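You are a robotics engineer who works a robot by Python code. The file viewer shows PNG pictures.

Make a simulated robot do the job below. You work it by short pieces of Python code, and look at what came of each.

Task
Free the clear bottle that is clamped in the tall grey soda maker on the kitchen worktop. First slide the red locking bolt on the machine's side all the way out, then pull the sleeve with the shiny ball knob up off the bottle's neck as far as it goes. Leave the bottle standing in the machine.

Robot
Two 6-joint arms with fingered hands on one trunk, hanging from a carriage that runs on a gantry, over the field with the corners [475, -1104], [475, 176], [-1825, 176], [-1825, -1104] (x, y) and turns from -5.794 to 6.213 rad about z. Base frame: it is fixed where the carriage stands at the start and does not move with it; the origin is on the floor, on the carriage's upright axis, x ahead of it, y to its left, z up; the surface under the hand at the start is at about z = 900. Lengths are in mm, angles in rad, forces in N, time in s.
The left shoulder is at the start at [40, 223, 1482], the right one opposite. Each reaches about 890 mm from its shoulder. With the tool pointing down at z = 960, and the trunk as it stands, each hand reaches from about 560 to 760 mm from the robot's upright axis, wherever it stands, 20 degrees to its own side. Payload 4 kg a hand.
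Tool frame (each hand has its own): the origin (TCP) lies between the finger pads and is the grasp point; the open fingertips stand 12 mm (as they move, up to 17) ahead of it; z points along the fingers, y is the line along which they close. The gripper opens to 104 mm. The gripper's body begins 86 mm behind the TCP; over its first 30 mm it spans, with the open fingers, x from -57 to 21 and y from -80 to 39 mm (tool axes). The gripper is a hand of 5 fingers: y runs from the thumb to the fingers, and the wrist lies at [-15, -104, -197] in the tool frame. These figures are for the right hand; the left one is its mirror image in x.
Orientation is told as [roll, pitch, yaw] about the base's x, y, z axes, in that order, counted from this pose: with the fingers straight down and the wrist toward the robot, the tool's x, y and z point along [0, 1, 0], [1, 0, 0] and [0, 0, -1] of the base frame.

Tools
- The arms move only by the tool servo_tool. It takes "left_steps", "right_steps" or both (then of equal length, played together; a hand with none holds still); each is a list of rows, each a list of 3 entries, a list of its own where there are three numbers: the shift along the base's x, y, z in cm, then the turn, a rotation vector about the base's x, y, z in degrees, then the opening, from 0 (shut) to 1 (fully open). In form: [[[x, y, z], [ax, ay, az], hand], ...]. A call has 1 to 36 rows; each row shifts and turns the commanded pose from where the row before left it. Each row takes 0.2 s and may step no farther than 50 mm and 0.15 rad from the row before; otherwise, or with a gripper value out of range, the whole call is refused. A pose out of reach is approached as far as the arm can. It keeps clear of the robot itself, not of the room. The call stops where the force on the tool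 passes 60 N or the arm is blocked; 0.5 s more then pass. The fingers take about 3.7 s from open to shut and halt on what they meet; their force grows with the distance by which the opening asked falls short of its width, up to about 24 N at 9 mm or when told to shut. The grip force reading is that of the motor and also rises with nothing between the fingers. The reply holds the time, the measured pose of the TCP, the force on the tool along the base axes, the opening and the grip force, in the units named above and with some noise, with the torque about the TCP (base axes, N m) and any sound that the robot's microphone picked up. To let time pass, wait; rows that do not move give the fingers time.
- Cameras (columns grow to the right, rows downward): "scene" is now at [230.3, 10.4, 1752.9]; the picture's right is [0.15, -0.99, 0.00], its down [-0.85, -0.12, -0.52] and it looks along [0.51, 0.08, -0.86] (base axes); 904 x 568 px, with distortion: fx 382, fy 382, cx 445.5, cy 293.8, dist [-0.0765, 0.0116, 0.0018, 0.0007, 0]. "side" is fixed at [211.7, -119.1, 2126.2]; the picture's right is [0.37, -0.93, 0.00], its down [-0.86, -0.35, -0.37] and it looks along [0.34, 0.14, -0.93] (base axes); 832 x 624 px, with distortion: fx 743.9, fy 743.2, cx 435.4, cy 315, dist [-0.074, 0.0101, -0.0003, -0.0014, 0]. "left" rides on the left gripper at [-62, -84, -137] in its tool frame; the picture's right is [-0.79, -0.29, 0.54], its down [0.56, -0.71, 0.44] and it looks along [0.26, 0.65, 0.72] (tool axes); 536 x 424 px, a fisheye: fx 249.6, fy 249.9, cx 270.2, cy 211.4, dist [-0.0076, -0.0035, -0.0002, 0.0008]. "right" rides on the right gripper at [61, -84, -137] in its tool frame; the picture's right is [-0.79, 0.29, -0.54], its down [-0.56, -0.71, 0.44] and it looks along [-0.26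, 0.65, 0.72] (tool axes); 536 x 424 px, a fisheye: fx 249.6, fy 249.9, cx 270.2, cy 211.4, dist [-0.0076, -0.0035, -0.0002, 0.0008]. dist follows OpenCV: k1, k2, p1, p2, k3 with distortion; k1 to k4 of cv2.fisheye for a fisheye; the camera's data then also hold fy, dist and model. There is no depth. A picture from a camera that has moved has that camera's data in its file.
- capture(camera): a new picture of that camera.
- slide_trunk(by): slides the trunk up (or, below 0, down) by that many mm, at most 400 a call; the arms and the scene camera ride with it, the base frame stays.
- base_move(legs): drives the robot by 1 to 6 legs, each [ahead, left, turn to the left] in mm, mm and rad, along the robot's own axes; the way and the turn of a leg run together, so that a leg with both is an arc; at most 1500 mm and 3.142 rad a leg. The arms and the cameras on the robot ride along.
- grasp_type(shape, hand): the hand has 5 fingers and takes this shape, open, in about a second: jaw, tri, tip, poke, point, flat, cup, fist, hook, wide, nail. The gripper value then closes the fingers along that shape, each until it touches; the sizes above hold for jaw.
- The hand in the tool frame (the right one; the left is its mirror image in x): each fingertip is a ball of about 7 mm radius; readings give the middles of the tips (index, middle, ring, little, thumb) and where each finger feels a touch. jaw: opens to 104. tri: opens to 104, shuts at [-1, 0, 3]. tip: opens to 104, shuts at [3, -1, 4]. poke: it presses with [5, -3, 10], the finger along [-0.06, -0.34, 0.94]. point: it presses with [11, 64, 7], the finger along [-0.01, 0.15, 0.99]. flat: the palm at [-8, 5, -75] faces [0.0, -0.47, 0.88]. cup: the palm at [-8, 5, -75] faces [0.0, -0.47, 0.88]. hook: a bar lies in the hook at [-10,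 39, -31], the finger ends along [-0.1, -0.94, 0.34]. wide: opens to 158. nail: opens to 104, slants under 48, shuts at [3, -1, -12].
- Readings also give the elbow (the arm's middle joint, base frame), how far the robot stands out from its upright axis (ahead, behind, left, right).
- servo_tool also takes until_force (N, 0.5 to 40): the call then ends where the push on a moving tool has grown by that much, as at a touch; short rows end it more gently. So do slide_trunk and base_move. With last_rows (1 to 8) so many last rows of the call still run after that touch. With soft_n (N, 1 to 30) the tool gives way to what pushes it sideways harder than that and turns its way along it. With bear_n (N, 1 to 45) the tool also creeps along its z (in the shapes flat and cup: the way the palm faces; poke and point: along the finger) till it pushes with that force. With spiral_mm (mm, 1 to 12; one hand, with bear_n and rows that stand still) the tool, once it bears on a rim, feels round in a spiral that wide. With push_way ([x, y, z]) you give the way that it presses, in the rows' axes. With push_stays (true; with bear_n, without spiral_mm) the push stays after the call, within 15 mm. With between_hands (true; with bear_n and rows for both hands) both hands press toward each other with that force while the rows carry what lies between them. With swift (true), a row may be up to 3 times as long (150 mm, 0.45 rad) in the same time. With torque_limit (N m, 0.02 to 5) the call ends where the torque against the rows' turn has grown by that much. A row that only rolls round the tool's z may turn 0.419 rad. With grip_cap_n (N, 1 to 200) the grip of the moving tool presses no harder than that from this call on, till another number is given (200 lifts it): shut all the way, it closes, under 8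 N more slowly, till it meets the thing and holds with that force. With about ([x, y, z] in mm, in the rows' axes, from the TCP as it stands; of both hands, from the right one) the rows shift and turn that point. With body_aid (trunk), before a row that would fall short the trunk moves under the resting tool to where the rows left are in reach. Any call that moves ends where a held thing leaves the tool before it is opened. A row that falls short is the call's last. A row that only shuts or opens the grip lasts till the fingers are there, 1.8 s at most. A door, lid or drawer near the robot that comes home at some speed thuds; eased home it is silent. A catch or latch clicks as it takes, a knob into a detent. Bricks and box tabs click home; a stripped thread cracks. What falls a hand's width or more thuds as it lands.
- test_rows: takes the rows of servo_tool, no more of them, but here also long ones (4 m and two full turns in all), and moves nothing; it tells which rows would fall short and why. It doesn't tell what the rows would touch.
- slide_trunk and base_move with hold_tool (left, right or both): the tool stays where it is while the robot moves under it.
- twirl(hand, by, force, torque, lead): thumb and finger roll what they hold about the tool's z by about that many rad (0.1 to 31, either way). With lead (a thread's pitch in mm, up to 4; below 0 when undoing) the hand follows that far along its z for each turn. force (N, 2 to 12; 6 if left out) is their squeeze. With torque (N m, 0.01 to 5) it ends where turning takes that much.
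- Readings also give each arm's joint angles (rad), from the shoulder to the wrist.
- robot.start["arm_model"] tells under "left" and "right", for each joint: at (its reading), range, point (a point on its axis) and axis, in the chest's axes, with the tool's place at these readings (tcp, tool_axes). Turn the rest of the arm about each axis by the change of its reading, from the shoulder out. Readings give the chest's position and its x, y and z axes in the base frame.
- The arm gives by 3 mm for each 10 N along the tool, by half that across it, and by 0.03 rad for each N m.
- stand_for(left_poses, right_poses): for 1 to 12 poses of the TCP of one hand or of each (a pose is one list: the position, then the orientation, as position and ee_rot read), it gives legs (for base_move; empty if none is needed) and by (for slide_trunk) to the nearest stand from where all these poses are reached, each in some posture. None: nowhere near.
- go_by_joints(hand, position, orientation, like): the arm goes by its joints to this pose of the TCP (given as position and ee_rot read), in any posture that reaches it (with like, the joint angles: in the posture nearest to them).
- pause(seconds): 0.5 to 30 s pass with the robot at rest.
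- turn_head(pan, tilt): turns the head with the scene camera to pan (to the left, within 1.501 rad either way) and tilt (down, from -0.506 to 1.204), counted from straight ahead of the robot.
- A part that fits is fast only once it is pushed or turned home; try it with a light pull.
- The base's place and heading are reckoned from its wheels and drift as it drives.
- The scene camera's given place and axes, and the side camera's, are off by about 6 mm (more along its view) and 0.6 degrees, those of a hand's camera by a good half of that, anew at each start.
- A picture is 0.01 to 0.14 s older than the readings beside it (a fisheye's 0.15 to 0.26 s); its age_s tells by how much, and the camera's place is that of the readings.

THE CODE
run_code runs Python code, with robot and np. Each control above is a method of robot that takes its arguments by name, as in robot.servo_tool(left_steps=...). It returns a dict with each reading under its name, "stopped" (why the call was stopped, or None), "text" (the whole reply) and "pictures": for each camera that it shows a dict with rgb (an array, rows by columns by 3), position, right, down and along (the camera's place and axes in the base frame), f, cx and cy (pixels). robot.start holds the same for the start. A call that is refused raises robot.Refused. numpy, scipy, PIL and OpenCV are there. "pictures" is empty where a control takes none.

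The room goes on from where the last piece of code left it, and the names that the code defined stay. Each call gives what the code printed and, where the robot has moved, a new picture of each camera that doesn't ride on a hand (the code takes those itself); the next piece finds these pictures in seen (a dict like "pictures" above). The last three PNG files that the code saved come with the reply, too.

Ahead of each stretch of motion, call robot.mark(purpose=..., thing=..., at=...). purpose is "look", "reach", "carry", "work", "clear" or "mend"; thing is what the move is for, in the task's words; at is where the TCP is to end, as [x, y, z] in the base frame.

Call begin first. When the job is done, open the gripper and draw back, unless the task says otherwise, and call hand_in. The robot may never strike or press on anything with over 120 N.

Request:
begin()

```text
The code runs in /workdir/runs/start0.
time_s: 0.0
left_position: [592.4, 425.2, 1401.2]
left_ee_rot: [-0.001, 0.0, 0.001]
left_force: [-0.5, 0.3, 0.3]
left_moment: [-0.03, -0.01, -0.04]
left_opening: 103.8
left_grasp_force: 0.1
left_shape: jaw
left_fingertips: [[-10.7, 57.6, 3.1], [10.2, 58.2, 3.3], [31.5, 58.7, 0.0], [56.2, 55.8, -18.2], [-0.6, -59.2, 2.2]]
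left_joint angles: [0.991, 0.461, 0.0, 1.662, 0.478, -1.998, 0.044]
left_elbow: [315.5, 377.0, 1340.0]
right_position: [364.5, -344.0, 1452.8]
right_ee_rot: [0.0, -0.001, 0.001]
right_force: [-0.7, 0.4, 0.1]
right_moment: [0.03, 0.0, -0.02]
right_opening: 103.5
right_grasp_force: 0.0
right_shape: jaw
right_fingertips: [[10.7, 57.9, 3.3], [-9.8, 58.6, 4.0], [-30.2, 58.7, 0.5], [-54.0, 55.3, -17.5], [-0.1, -59.5, 2.1]]
right_joint angles: [0.431, 1.918, 0.0, 2.155, -1.4, 1.203, -2.552]
right_elbow: [17.3, -548.1, 1600.4]
trunk travel left (down, up): [-735.0, 65.0]
robot x, y, heading: [-0.8, 4.0, -0.0]
stands out: [668.0, 94.0, 487.0, 625.0]
chest position: [0.3, 0.0, 1482.0]
chest axes: [[1.0, 0.0, 0.0], [0.0, 1.0, 0.0], [0.0, 0.0, 1.0]]
head pan, tilt: [0.147, 1.026]
at 0 s; pictures: scene, side
```

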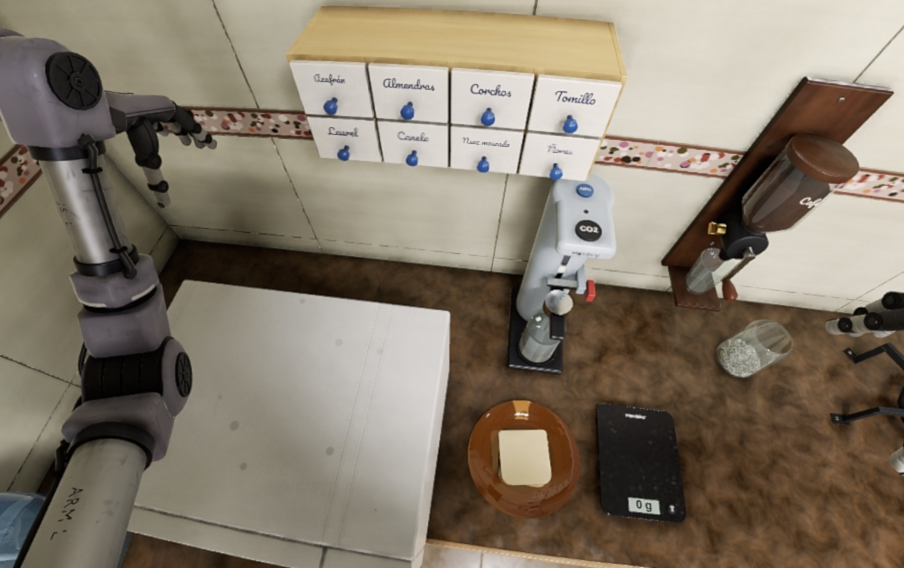

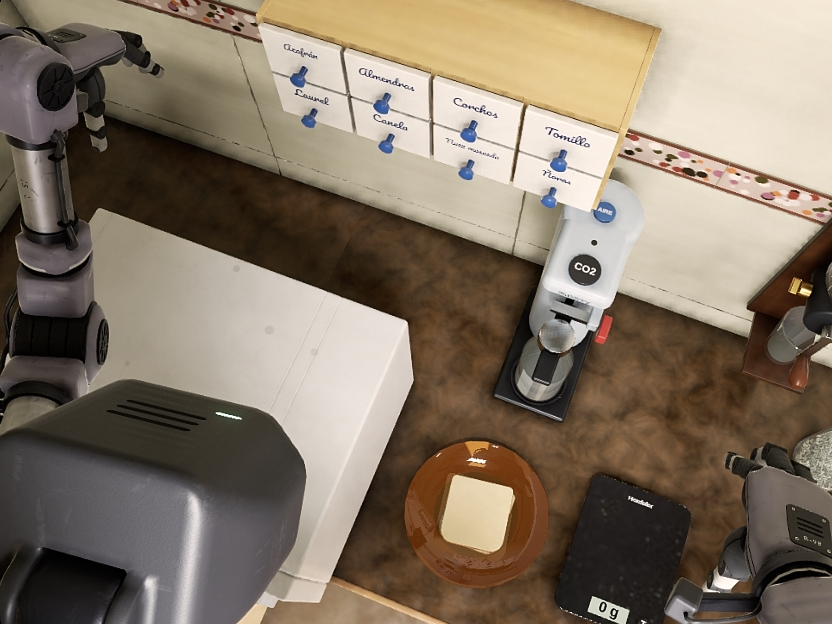

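```python
from PIL import Image
import cv2
print(robot.start.keys())
print(robot.start['arm_model'])
P=robot.start['pictures']
for k,v in P.items(): print(k,{a:b for a,b in v.items() if a!='rgb'})
def crop(p,box,s,name):
    im=Image.fromarray(p['rgb']).crop(box); im=im.resize((im.width*s,im.height*s),Image.BICUBIC); im.save(name)
crop(P['scene'],(480,160,640,390),5,'a.png')
crop(P['side'],(480,170,670,430),5,'b.png')
r=robot.capture(camera='right'); l=robot.capture(camera='left')
Image.fromarray(np.hstack([l['pictures']['left']['rgb'],r['pictures']['right']['rgb']])).save('c.png')
print({a:b for a,b in r['pictures']['right'].items() if a!='rgb'})
```

```text
dict_keys(['stopped', 'text', 'time_s', 'left_position', 'left_ee_rot', 'left_force', 'left_moment', 'left_opening', 'left_grasp_force', 'left_shape', 'left_fingertips', 'left_joint angles', 'left_elbow', 'right_position', 'right_ee_rot', 'right_force', 'right_moment', 'right_opening', 'right_grasp_force', 'right_shape', 'right_fingertips', 'right_joint angles', 'right_elbow', 'trunk travel left (down, up)', 'robot x, y, heading', 'stands out', 'chest position', 'chest axes', 'head pan, tilt', 'pictures', 'arm_model'])
{'left': {'at': [0.99205, 0.46147, 0.0, 1.66155, 0.47822, -1.99788, 0.04433], 'range': [[-1.15192, 2.96706], [-0.40143, 2.56563], [0.0, 0.0], [0.03491, 2.51327], [-2.86234, 2.86234], [-2.00713, 2.00713], [-3.00197, 3.00197]], 'point': [[40.0, 152.4, 0.0], [40.0, 223.0, 0.0], [117.4, 269.0, -50.5], [314.5, 376.2, -143.2], [385.7, 385.6, -68.9], [488.1, 439.7, 117.2], [521.2, 439.7, 73.3]], 'axis': [[0.0, -1.0, 0.0], [0.547, 0.0, 0.8371], [0.0, 0.0, 0.0], [0.3727, -0.8954, -0.2436], [-0.4768, 0.0404, -0.8781], [-0.0354, -0.999, -0.0267], [-0.6019, 0.0, 0.7986]], 'slides': [False, False, False, False, False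, False, False], 'tcp': [592.6, 424.7, -80.0], 'tool_axes': [[-0.0001, 1.0, 0.0], [1.0, 0.0001, 0.0001], [0.0001, 0.0, -1.0]]}, 'right': {'at': [0.43162, 1.91724, 0.0, 2.15478, -1.39906, 1.20201, -2.55167], 'range': [[-1.15192, 2.96706], [-0.40143, 2.56563], [0.0, 0.0], [0.03491, 2.51327], [-2.86234, 2.86234], [-2.00713, 2.00713], [-3.00197, 3.00197]], 'point': [[40.0, -152.3, 0.0], [40.0, -223.0, 0.0], [25.3, -320.1, 31.9], [18.6, -546.7, 118.8], [112.8, -519.2, 151.3], [260.6, -358.2, 167.9], [293.8, -358.2, 124.0]], 'axis': [[0.0, -1.0, 0.0], [-0.9083, 0.0, -0.4184], [0.0, 0.0, 0.0], [-0.3935, 0.3396, 0.8543], [0.8361, 0.5186, 0.179], [-0.4439, 0.8312, -0.3348], [0.6021, 0.0, -0.7984]], 'slides': [False, False, False, False, False, False, False], 'tcp': [365.2, -343.2, -29.3], 'tool_axes': [[0.0004, 1.0, 0.0003], [1.0, -0.0004, 0.0004], [0.0004, 0.0003, -1.0]]}}
scene {'position': array([ 230.3,   10.4, 1752.9]), 'right': array([ 0.1454, -0.9894,  0.    ]), 'down': array([-0.8461, -0.1243, -0.5182]), 'along': array([ 0.5127,  0.0753, -0.8552]), 'f': 382.0, 'cx': 445.5, 'cy': 293.8, 'fy': 382.0, 'dist': array([-0.0765,  0.0116,  0.0018,  0.0007,  0.    ]), 'model': 'radial', 'age_s': 0.036}
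right {'position': array([ 280.7, -280.9, 1588.8]), 'right': array([ 0.2884, -0.7888,  0.5427]), 'down': array([-0.7062, -0.558 , -0.4359]), 'along': array([ 0.6466, -0.2576, -0.718 ]), 'f': 249.6, 'cx': 270.2, 'cy': 211.4, 'fy': 249.9, 'dist': array([-0.0076, -0.0035, -0.0002,  0.0008]), 'model': 'fisheye', 'age_s': 0.179}
left {'position': array([ 508. ,  363.4, 1539.4]), 'right': array([-0.2885, -0.7891, -0.5423]), 'down': array([-0.7068,  0.5575, -0.4354]), 'along': array([ 0.6459,  0.2578, -0.7186]), 'f': 249.6, 'cx': 270.2, 'cy': 211.4, 'fy': 249.9, 'dist': array([-0.0076, -0.0035, -0.0002,  0.0008]), 'model': 'fisheye', 'age_s': 0.218}
side {'position': array([ 211.7, -119.1, 2126.2]), 'right': array([ 0.3729, -0.9279,  0.    ]), 'down': array([-0.8621, -0.3464, -0.3697]), 'along': array([ 0.343 ,  0.1378, -0.9292]), 'f': 743.9, 'cx': 435.4, 'cy': 315.0, 'fy': 743.2, 'dist': array([-0.074 ,  0.0101, -0.0003, -0.0014,  0.    ]), 'model': 'radial', 'age_s': 0.041}
{'position': array([ 280.7, -280.9, 1588.8]), 'right': array([ 0.2884, -0.7888,  0.5427]), 'down': array([-0.7062, -0.558 , -0.4359]), 'along': array([ 0.6466, -0.2576, -0.718 ]), 'f': 249.6, 'cx': 270.2, 'cy': 211.4, 'fy': 249.9, 'dist': array([-0.0076, -0.0035, -0.0002,  0.0008]), 'model': 'fisheye', 'age_s': 0.179}
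at 0 s; pictures: a.png, b.png, c.png
```

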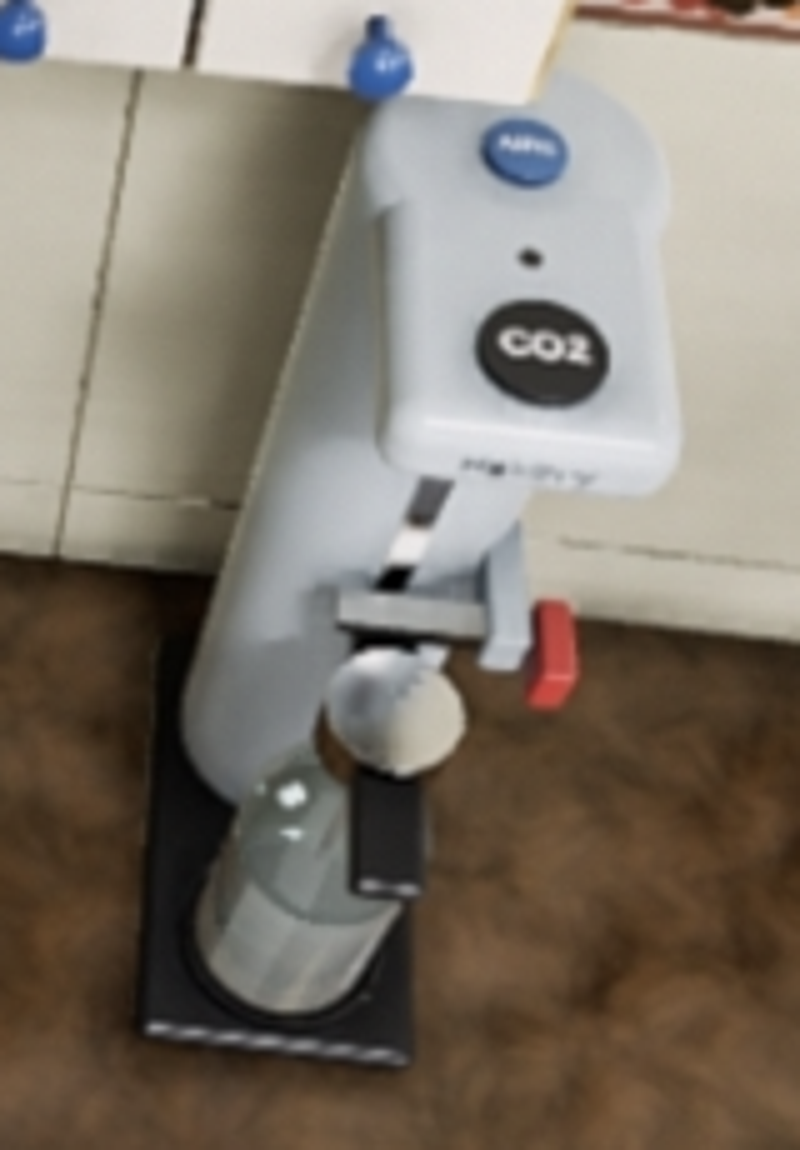

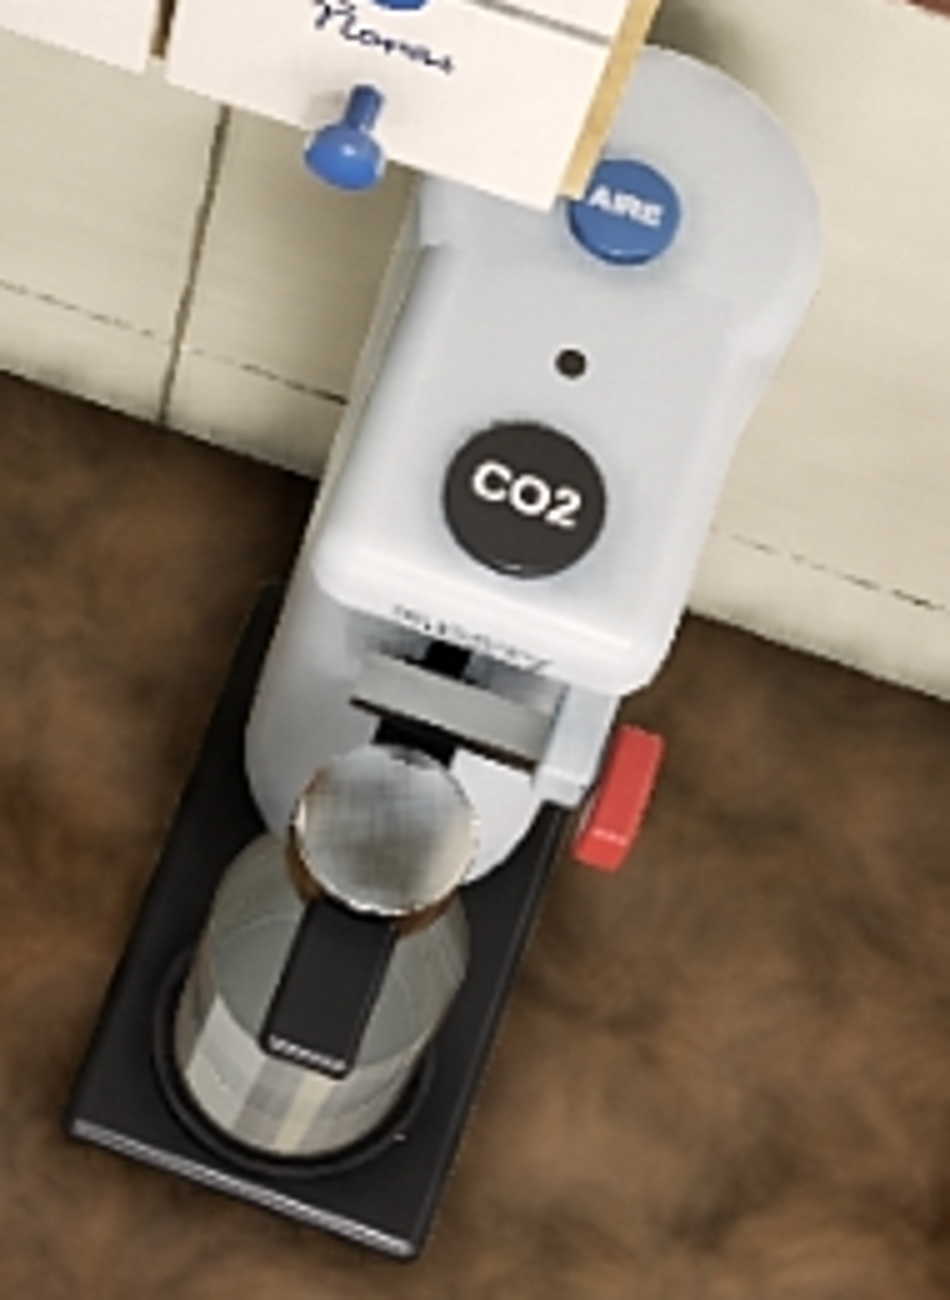

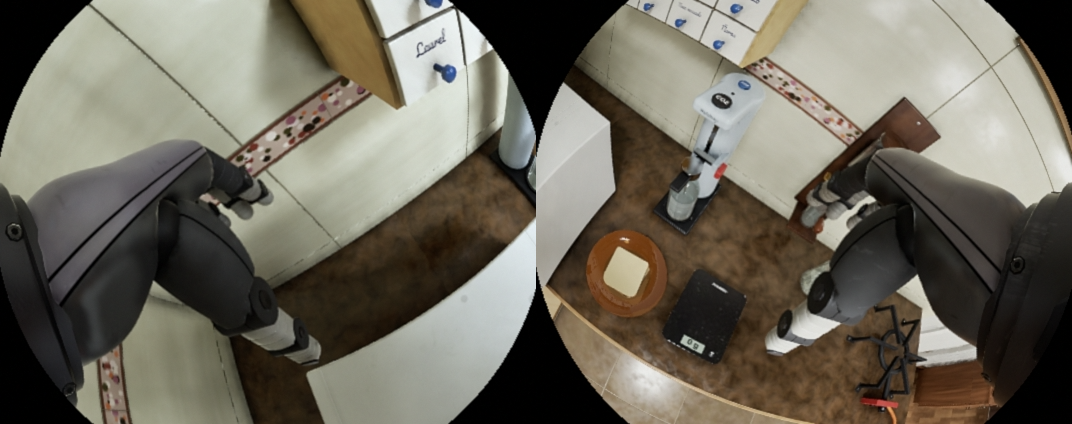

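```python
from scipy.spatial.transform import Rotation as Rot
def K(p): return np.array([[p['f'],0,p['cx']],[0,p['fy'],p['cy']],[0,0,1.]])
def Rc(p): return np.array([p['right'],p['down'],p['along']]).T
def ray(p,uv):
    pt=np.array([[uv]],float)
    if p['model']=='fisheye': n=cv2.fisheye.undistortPoints(pt,K(p),np.array(p['dist'],float))
    else: n=cv2.undistortPointsIter(pt,K(p),np.array(p['dist'],float),None,None,(3,100,1e-9))
    d=Rc(p)@np.array([n[0,0,0],n[0,0,1],1]); return np.array(p['position'],float),d/np.linalg.norm(d)
def proj(p,X):
    X=np.atleast_2d(np.array(X,float)); c=(X-p['position'])@Rc(p)
    if p['model']=='fisheye':
        r=np.hypot(c[:,0],c[:,1]); th=np.arctan2(r,c[:,2]); k=p['dist']
        td=th*(1+k[0]*th**2+k[1]*th**4+k[2]*th**6+k[3]*th**8)
        return np.c_[p['cx']+p['f']*td*c[:,0]/r,p['cy']+p['fy']*td*c[:,1]/r]
    return cv2.projectPoints(c,np.zeros(3),np.zeros(3),K(p),np.array(p['dist'],float))[0][:,0]
def tri(obs):
    A=np.zeros((3,3));b=np.zeros(3);rs=[ray(p,uv) for p,uv in obs]
    for o,d in rs:
        M=np.eye(3)-np.outer(d,d);A+=M;b+=M@o
    X=np.linalg.solve(A,b)
    return X.round(1),[round(float(np.linalg.norm(np.cross(X-o,d))),1) for o,d in rs]
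def onz(p,uv,z):
    o,d=ray(p,uv); return (o+d*(z-o[2])/d[2]).round(1)
R0=r['pictures']['right']
crop(R0,(100,55,250,255),6,'c.png')
sc=lambda x,y:(P['scene'],(480+(x+.5)/5-.5,160+(y+.5)/5-.5))
sd=lambda x,y:(P['side'],(480+(x+.5)/5-.5,170+(y+.5)/5-.5))
for n,a,b in [('ball',(396,710),(385,831)),('co2',(543,349),(526,495)),('aire',(526,150),(625,208)),('dot',(530,258),(571,363)),('red',(556,640),(627,785)),('tab',(388,886),(308,1053)),('baseL',(146,1027),(75,1125)),('baseR',(408,1058),(413,1250)),('boltend',(340,592),(365,657))]:
    print(n,tri([sc(*a),sd(*b)]))
```

```text
ball (array([ 605.3, -143.9, 1151.2]), [0.6, 0.6])
co2 (array([ 628.6, -144.1, 1325.1]), [0.8, 0.8])
aire (array([ 712.6, -143.4, 1325.5]), [0.8, 0.8])
dot (array([ 668.8, -143.6, 1321.5]), [0.6, 0.6])
red (array([ 641.6, -202.7, 1156.2]), [0.7, 0.7])
tab (array([ 541.8, -145.1, 1134.3]), [0.3, 0.3])
baseL (array([556.8, -86.4, 932.5]), [0.2, 0.2])
baseR (array([ 557.3, -204.1,  935.6]), [0.1, 0.1])
boltend (array([ 651.1, -121.9, 1156.1]), [0.6, 0.6])
at 0 s; pictures: c.png
```

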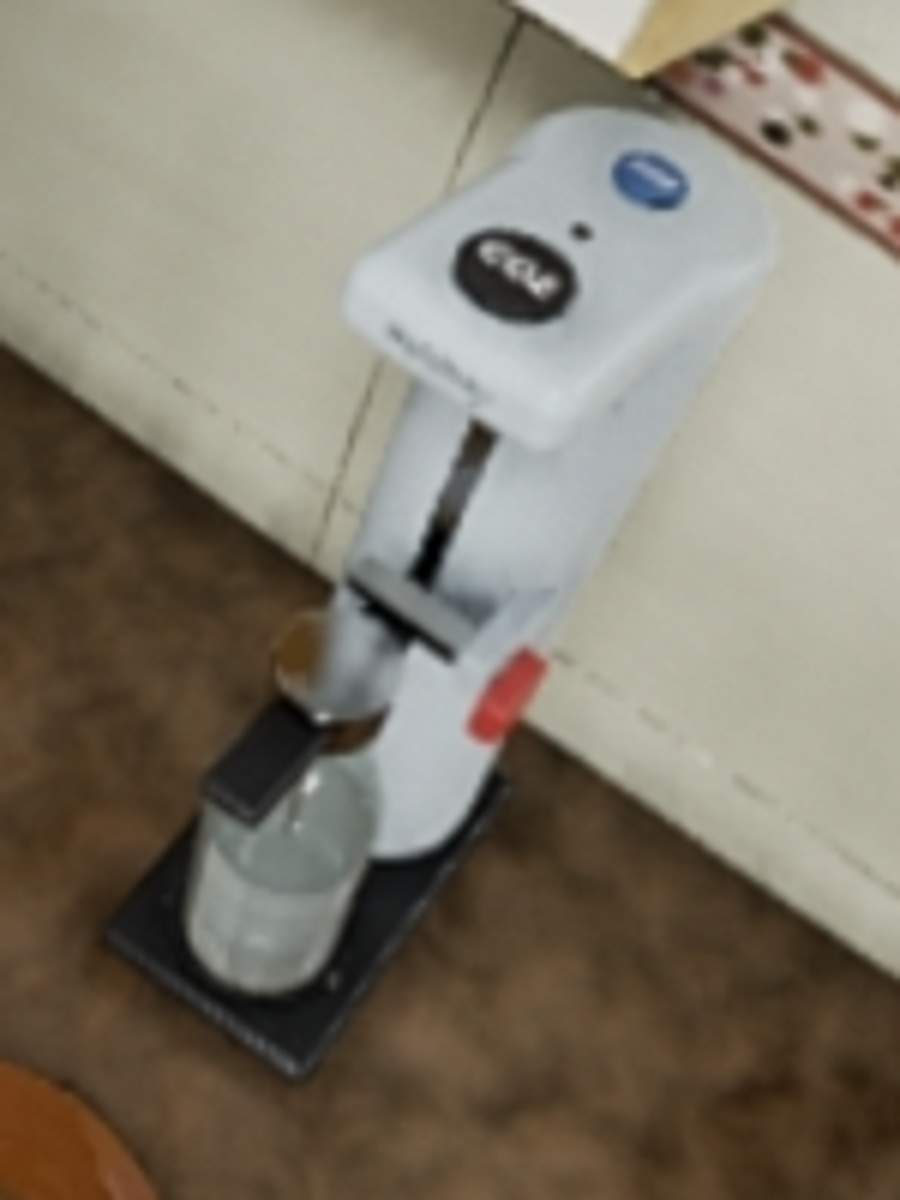

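```python
def avg(cam,n=6):
    ps=[robot.capture(camera=cam)['pictures'][cam] for i in range(n)]
    p=dict(ps[-1]); p['rgb']=np.mean([q['rgb'].astype(float) for q in ps],0).round().astype(np.uint8)
    for k in ['position','right','down','along']: p[k]=np.mean([q[k] for q in ps],0)
    return p
S0=avg('scene');D0=avg('side');R0=avg('right')
crop(S0,(525,255,605,350),11,'a.png')
crop(D0,(520,280,625,395),9,'b.png')
crop(R0,(125,135,200,205),14,'c.png')
rr=lambda x,y:(R0,(100+(x+.5)/6-.5,55+(y+.5)/6-.5))
for n,a,b,c in [('co2',(543,349),(526,495),(517,272)),('aire',(526,150),(625,208),(651,177)),('dot',(530,258),(571,363),(581,232)),('red',(556,640),(627,785),(516,690)),('tab',(388,886),(308,1053),(230,797)),('baseL',(146,1027),(75,1125),(110,935)),('baseR',(408,1058),(413,1250),(298,1075)),('boltend',(340,592),(365,657),(370,558))]:
    print(n,tri([sc(*a),sd(*b),rr(*c)]),tri([sc(*a),rr(*c)]),tri([sd(*b),rr(*c)]))
```

```text
co2 (array([ 641.4, -148.6, 1305.4]), [4.2, 4.8, 3.0]) (array([ 644.1, -150.9, 1304. ]), [2.6, 2.6]) (array([ 645.1, -146.5, 1298.1]), [2.7, 2.7])
aire (array([ 727.9, -147.8, 1305.9]), [4.5, 4.9, 3.4]) (array([ 732.5, -150.1, 1303.6]), [2.9, 2.9]) (array([ 731.5, -146.1, 1299.3]), [3.0, 3.0])
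dot (array([ 683.1, -148.2, 1301.4]), [4.4, 4.9, 3.2]) (array([ 687.1, -150.5, 1299.3]), [2.7, 2.7]) (array([ 686.5, -146.4, 1294.6]), [3.0, 3.0])
red (array([ 656.9, -210.3, 1124.9]), [5.5, 5.3, 4.6]) (array([ 658.7, -213.3, 1123.1]), [4.2, 4.2]) (array([ 666.4, -208.6, 1104.7]), [2.2, 2.2])
tab (array([ 551.5, -149.3, 1107.7]), [3.8, 3.7, 3.0]) (array([ 551.5, -151.3, 1108.1]), [2.9, 2.9]) (array([ 557.1, -146.4, 1091.1]), [0.7, 0.7])
baseL (array([569.3, -88.9, 890.5]), [4.4, 3.8, 3.9]) (array([568.5, -91. , 892.5]), [3.7, 3.7]) (array([575.8, -84.3, 866.2]), [0.4, 0.4])
baseR (array([ 565.6, -210.2,  902.1]), [5.1, 4.0, 6.1]) (array([ 564.1, -211.9,  904.1]), [5.3, 5.3]) (array([ 577.8, -208.5,  860.2]), [1.8, 1.8])
boltend (array([ 669.2, -126.7, 1122. ]), [5.1, 5.5, 3.6]) (array([ 671.8, -129.2, 1120.1]), [3.4, 3.4]) (array([ 675.7, -123.5, 1107.4]), [2.7, 2.7])
at 0 s; pictures: a.png, b.png, c.png
```

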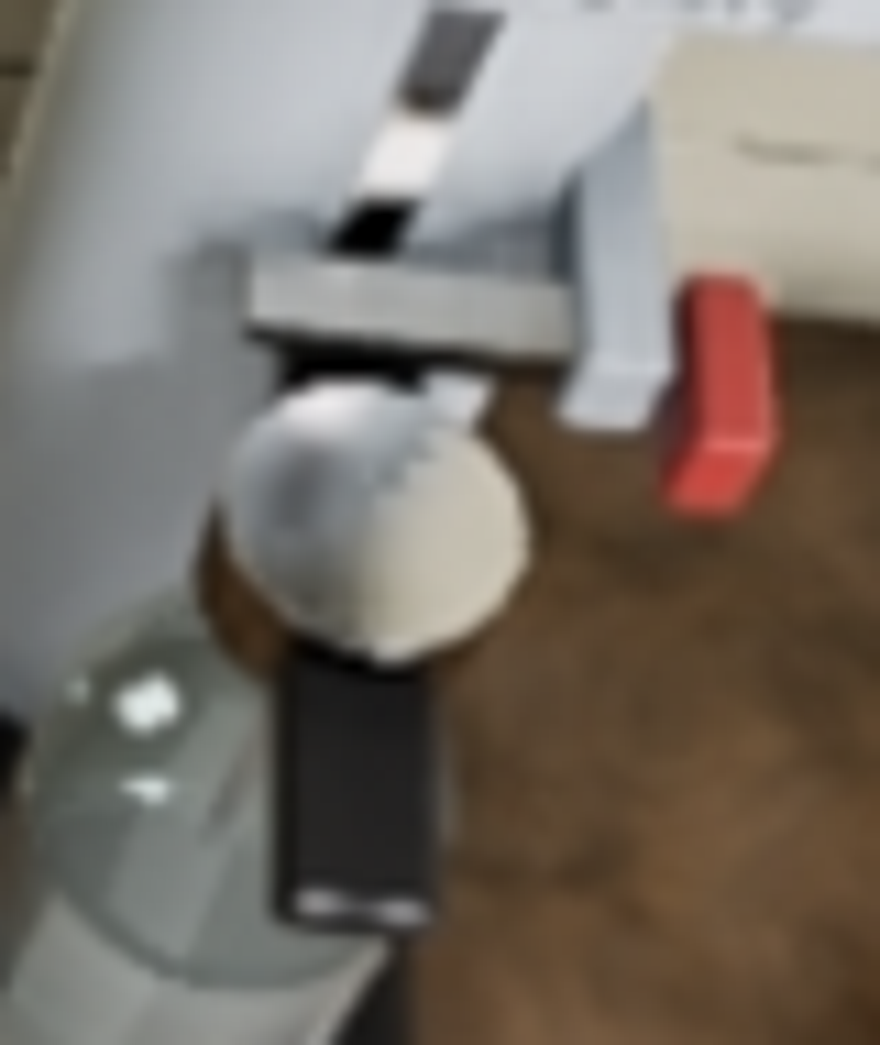

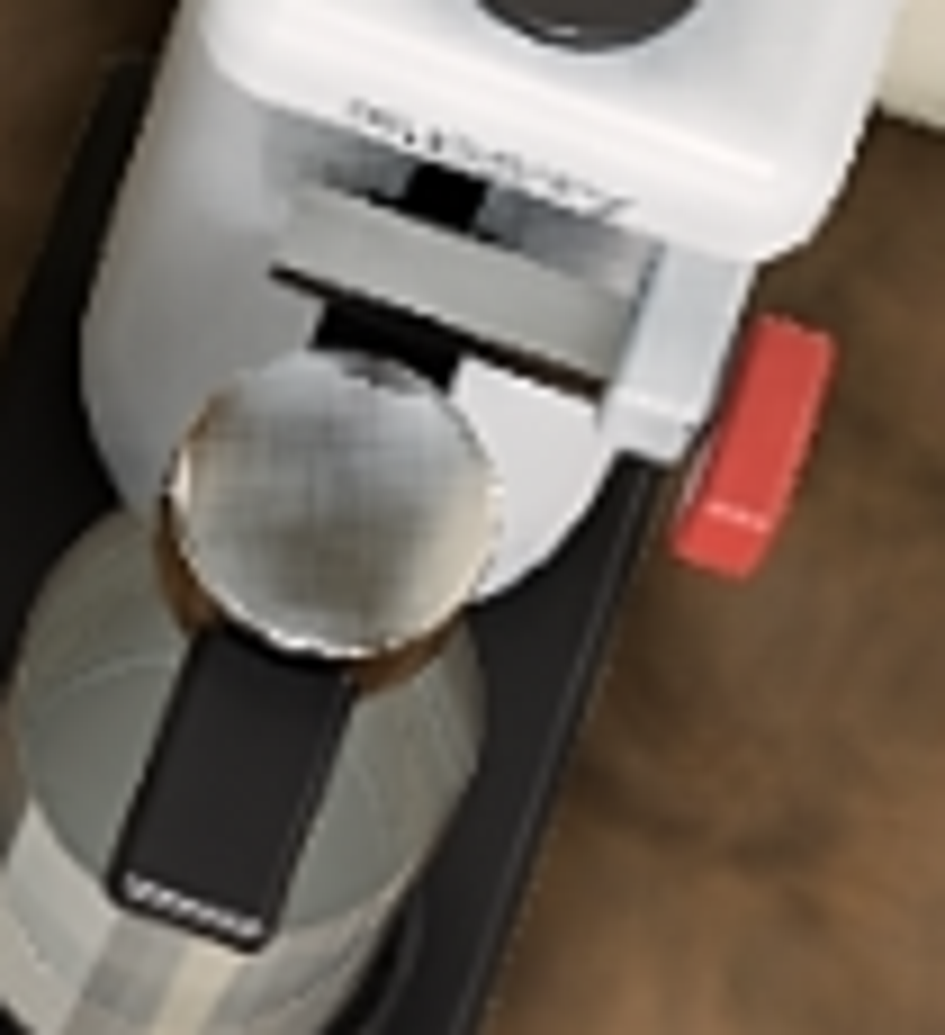

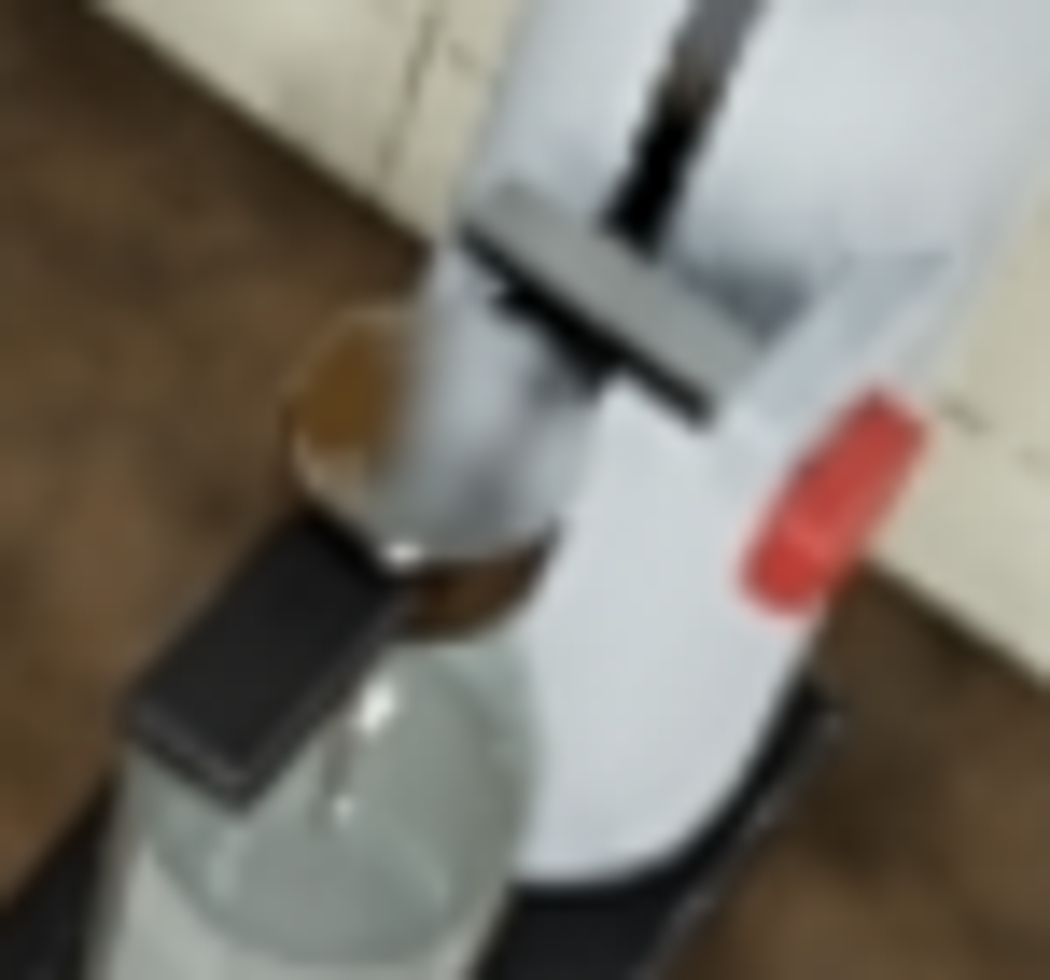

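```python
from scipy.optimize import least_squares
AM=robot.start['arm_model']['right']
B0=np.array([[0,1,0],[1,0,0],[0,0,-1.]]).T
def Rt(rpy): return Rot.from_euler('xyz',rpy).as_matrix()@B0
def fk(q,chest=np.array([0,0,1482.])):
    R=np.eye(3);t=np.zeros(3);pts=[]
    for i in range(7):
        p=np.array(AM['point'][i]);a=np.array(AM['axis'][i]);pts.append(R@p+t+chest)
        Ri=Rot.from_rotvec(a*(q[i]-AM['at'][i])).as_matrix()
        t=R@(p-Ri@p)+t;R=R@Ri
    return R@np.array(AM['tcp'])+t+chest,R@np.array(AM['tool_axes']).T,np.array(pts)
idx=[0,1,3,4,5,6];lo=np.array(AM['range'])[idx,0];hi=np.array(AM['range'])[idx,1]
def full(x): q=np.zeros(7);q[idx]=x;return q
def ik(pos,R,q0,chest=np.array([0,0,1482.])):
    def f(x):
        p,Rr,_=fk(full(x),chest);return np.r_[p-pos,200*Rot.from_matrix(Rr@R.T).as_rotvec()]
    s=least_squares(f,np.clip(np.array(q0)[idx],lo+1e-4,hi-1e-4),bounds=(lo,hi));return full(s.x),np.linalg.norm(s.fun)
rng=np.random.default_rng(0)
def allik(pos,R,chest=np.array([0,0,1482.])):
    out=[]
    for i in range(25):
        q,e=ik(pos,R,full(rng.uniform(lo,hi)),chest)
        if e<1 and not any(np.abs(q-o).max()<.05 for o in out): out.append(q)
    return out
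np.set_printoptions(suppress=True,precision=2,linewidth=160)
for pitch,yaw in [(-75,25),(-85,25),(-65,25)]:
  rpy=[0,np.radians(pitch),np.radians(yaw)]
  print(pitch,yaw,robot.stand_for(right_poses=[[652,-210,1125]+rpy,[652,-270,1125]+rpy,[560,-260,1150]+rpy,[500,-170,1120]+rpy,[565,-148,1110]+rpy,[565,-148,1220]+rpy])['text'])
  for cz in [1482,1382,1282]:
    for pos in [(652,-210,1125),(510,-170,1120)]:
      for q in allik(np.array(pos),Rt(rpy),np.array([0,0,cz])):
        print('  ',cz,pos,q,fk(q,np.array([0,0,cz]))[2][[3,5]].round().tolist())
```

```text
-75 25 legs: []
by: -100.0
   1482 (652, -210, 1125) [ 0.29  0.08  0.    0.97 -0.54  0.83  0.64] [[167.0, -249.0, 1162.0], [461.0, -316.0, 1075.0]]
   1482 (652, -210, 1125) [ 0.27  0.29  0.    1.22  2.58 -0.69 -2.22] [[156.0, -320.0, 1171.0], [461.0, -316.0, 1075.0]]
   1482 (510, -170, 1120) [-0.17  0.3   0.    1.7   2.72 -0.58 -2.35] [[15.0, -326.0, 1153.0], [319.0, -276.0, 1070.0]]
   1482 (510, -170, 1120) [-0.15  0.    0.    1.49 -0.61  0.75  0.64] [[18.0, -224.0, 1137.0], [319.0, -276.0, 1070.0]]
   1382 (652, -210, 1125) [ 0.22  0.32  0.    1.65  2.19 -0.4  -1.72] [[140.0, -332.0, 1070.0], [461.0, -316.0, 1075.0]]
   1382 (652, -210, 1125) [ 0.25  0.11  0.    1.32 -0.73  0.59  0.93] [[154.0, -262.0, 1058.0], [461.0, -316.0, 1075.0]]
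   1382 (510, -170, 1120) [-0.17  0.04  0.    1.79 -0.82  0.53  0.95] [[11.0, -236.0, 1038.0], [319.0, -276.0, 1070.0]]
   1382 (510, -170, 1120) [-0.19  0.39  0.    2.09  2.41 -0.25 -1.93] [[8.0, -353.0, 1063.0], [319.0, -276.0, 1070.0]]
   1282 (652, -210, 1125) [ 0.3   0.18  0.    1.52 -1.03  0.44  1.36] [[170.0, -286.0, 968.0], [461.0, -316.0, 1075.0]]
   1282 (652, -210, 1125) [ 0.27  0.24  0.    1.92  1.3  -0.37 -0.86] [[158.0, -304.0, 967.0], [461.0, -316.0, 1075.0]]
   1282 (510, -170, 1120) [-0.13  0.11  0.    2.38  1.02 -0.41 -0.71] [[26.0, -261.0, 939.0], [319.0, -276.0, 1070.0]]
   1282 (510, -170, 1120) [-0.1   0.16  0.    2.01 -1.19  0.35  1.48] [[36.0, -276.0, 941.0], [319.0, -275.0, 1070.0]]
-85 25 legs: []
by: -200.0
   1482 (652, -210, 1125) [ 0.39  0.05  0.    0.73 -0.4   1.11  0.48] [[198.0, -241.0, 1175.0], [472.0, -311.0, 1038.0]]
   1482 (652, -210, 1125) [ 0.37  0.25  0.    0.92  2.79 -1.   -2.44] [[188.0, -310.0, 1182.0], [472.0, -310.0, 1038.0]]
   1482 (510, -170, 1120) [-0.09 -0.02  0.    1.33 -0.46  0.98  0.5 ] [[39.0, -216.0, 1137.0], [330.0, -271.0, 1033.0]]
   1382 (652, -210, 1125) [ 0.28  0.07  0.    1.2  -0.5   0.78  0.68] [[165.0, -248.0, 1061.0], [472.0, -310.0, 1038.0]]
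   1382 (652, -210, 1125) [ 0.27  0.32  0.    1.4   2.72 -0.64 -2.25] [[156.0, -331.0, 1075.0], [472.0, -310.0, 1038.0]]
   1382 (510, -170, 1120) [-0.14 -0.01  0.    1.69 -0.59  0.72  0.7 ] [[21.0, -218.0, 1037.0], [330.0, -270.0, 1033.0]]
   1282 (652, -210, 1125) [ 0.31  0.11  0.    1.46 -0.68  0.55  0.95] [[172.0, -259.0, 965.0], [472.0, -310.0, 1038.0]]
   1282 (652, -210, 1125) [ 0.28  0.37  0.    1.75  2.39 -0.34 -1.82] [[158.0, -347.0, 982.0], [472.0, -311.0, 1038.0]]
   1282 (510, -170, 1120) [-0.1   0.02  0.    1.93 -0.82  0.49  1.02] [[36.0, -231.0, 937.0], [330.0, -270.0, 1033.0]]
-65 25 legs: []
by: -100.0
   1482 (652, -210, 1125) [ 0.21  0.27  0.    1.49  2.06 -0.46 -1.71] [[138.0, -316.0, 1164.0], [456.0, -318.0, 1114.0]]
   1482 (652, -210, 1125) [ 0.24  0.11  0.    1.12 -0.77  0.63  0.88] [[152.0, -260.0, 1157.0], [456.0, -318.0, 1114.0]]
   1482 (510, -170, 1120) [-0.19  0.04  0.    1.6  -0.84  0.57  0.89] [[6.0, -237.0, 1138.0], [314.0, -278.0, 1109.0]]
   1482 (510, -170, 1120) [-0.22  0.27  0.    1.95  2.04 -0.33 -1.71] [[-3.0, -315.0, 1152.0], [314.0, -278.0, 1109.0]]
   1382 (652, -210, 1125) [ 0.24  0.18  0.    1.4  -1.09  0.48  1.33] [[151.0, -284.0, 1061.0], [456.0, -318.0, 1114.0]]
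   1382 (652, -210, 1125) [ 0.21  0.22  0.    1.8   1.32 -0.42 -0.95] [[139.0, -299.0, 1060.0], [456.0, -318.0, 1114.0]]
   1382 (510, -170, 1120) [-0.17  0.14  0.    1.87 -1.18  0.4   1.38] [[11.0, -270.0, 1041.0], [314.0, -278.0, 1109.0]]
   1382 (510, -170, 1120) [-0.21  0.12  0.    2.25  1.1  -0.42 -0.85] [[-0.0, -266.0, 1042.0], [314.0, -278.0, 1109.0]]
   1282 (652, -210, 1125) [ 0.31  0.19  0.    1.96  0.89 -0.57 -0.5 ] [[171.0, -288.0, 969.0], [456.0, -318.0, 1114.0]]
   1282 (652, -210, 1125) [ 0.33  0.3   0.    1.58 -1.51  0.44  1.93] [[176.0, -324.0, 981.0], [456.0, -318.0, 1114.0]]
   1282 (510, -170, 1120) [-0.06  0.44  0.    2.09 -1.85  0.28  2.39] [[52.0, -369.0, 969.0], [314.0, -278.0, 1109.0]]
   1282 (510, -170, 1120) [-0.07  0.05  0.    2.43  0.7  -0.67 -0.44] [[47.0, -239.0, 937.0], [314.0, -278.0, 1109.0]]
at 0 s; pictures: scene, side
```

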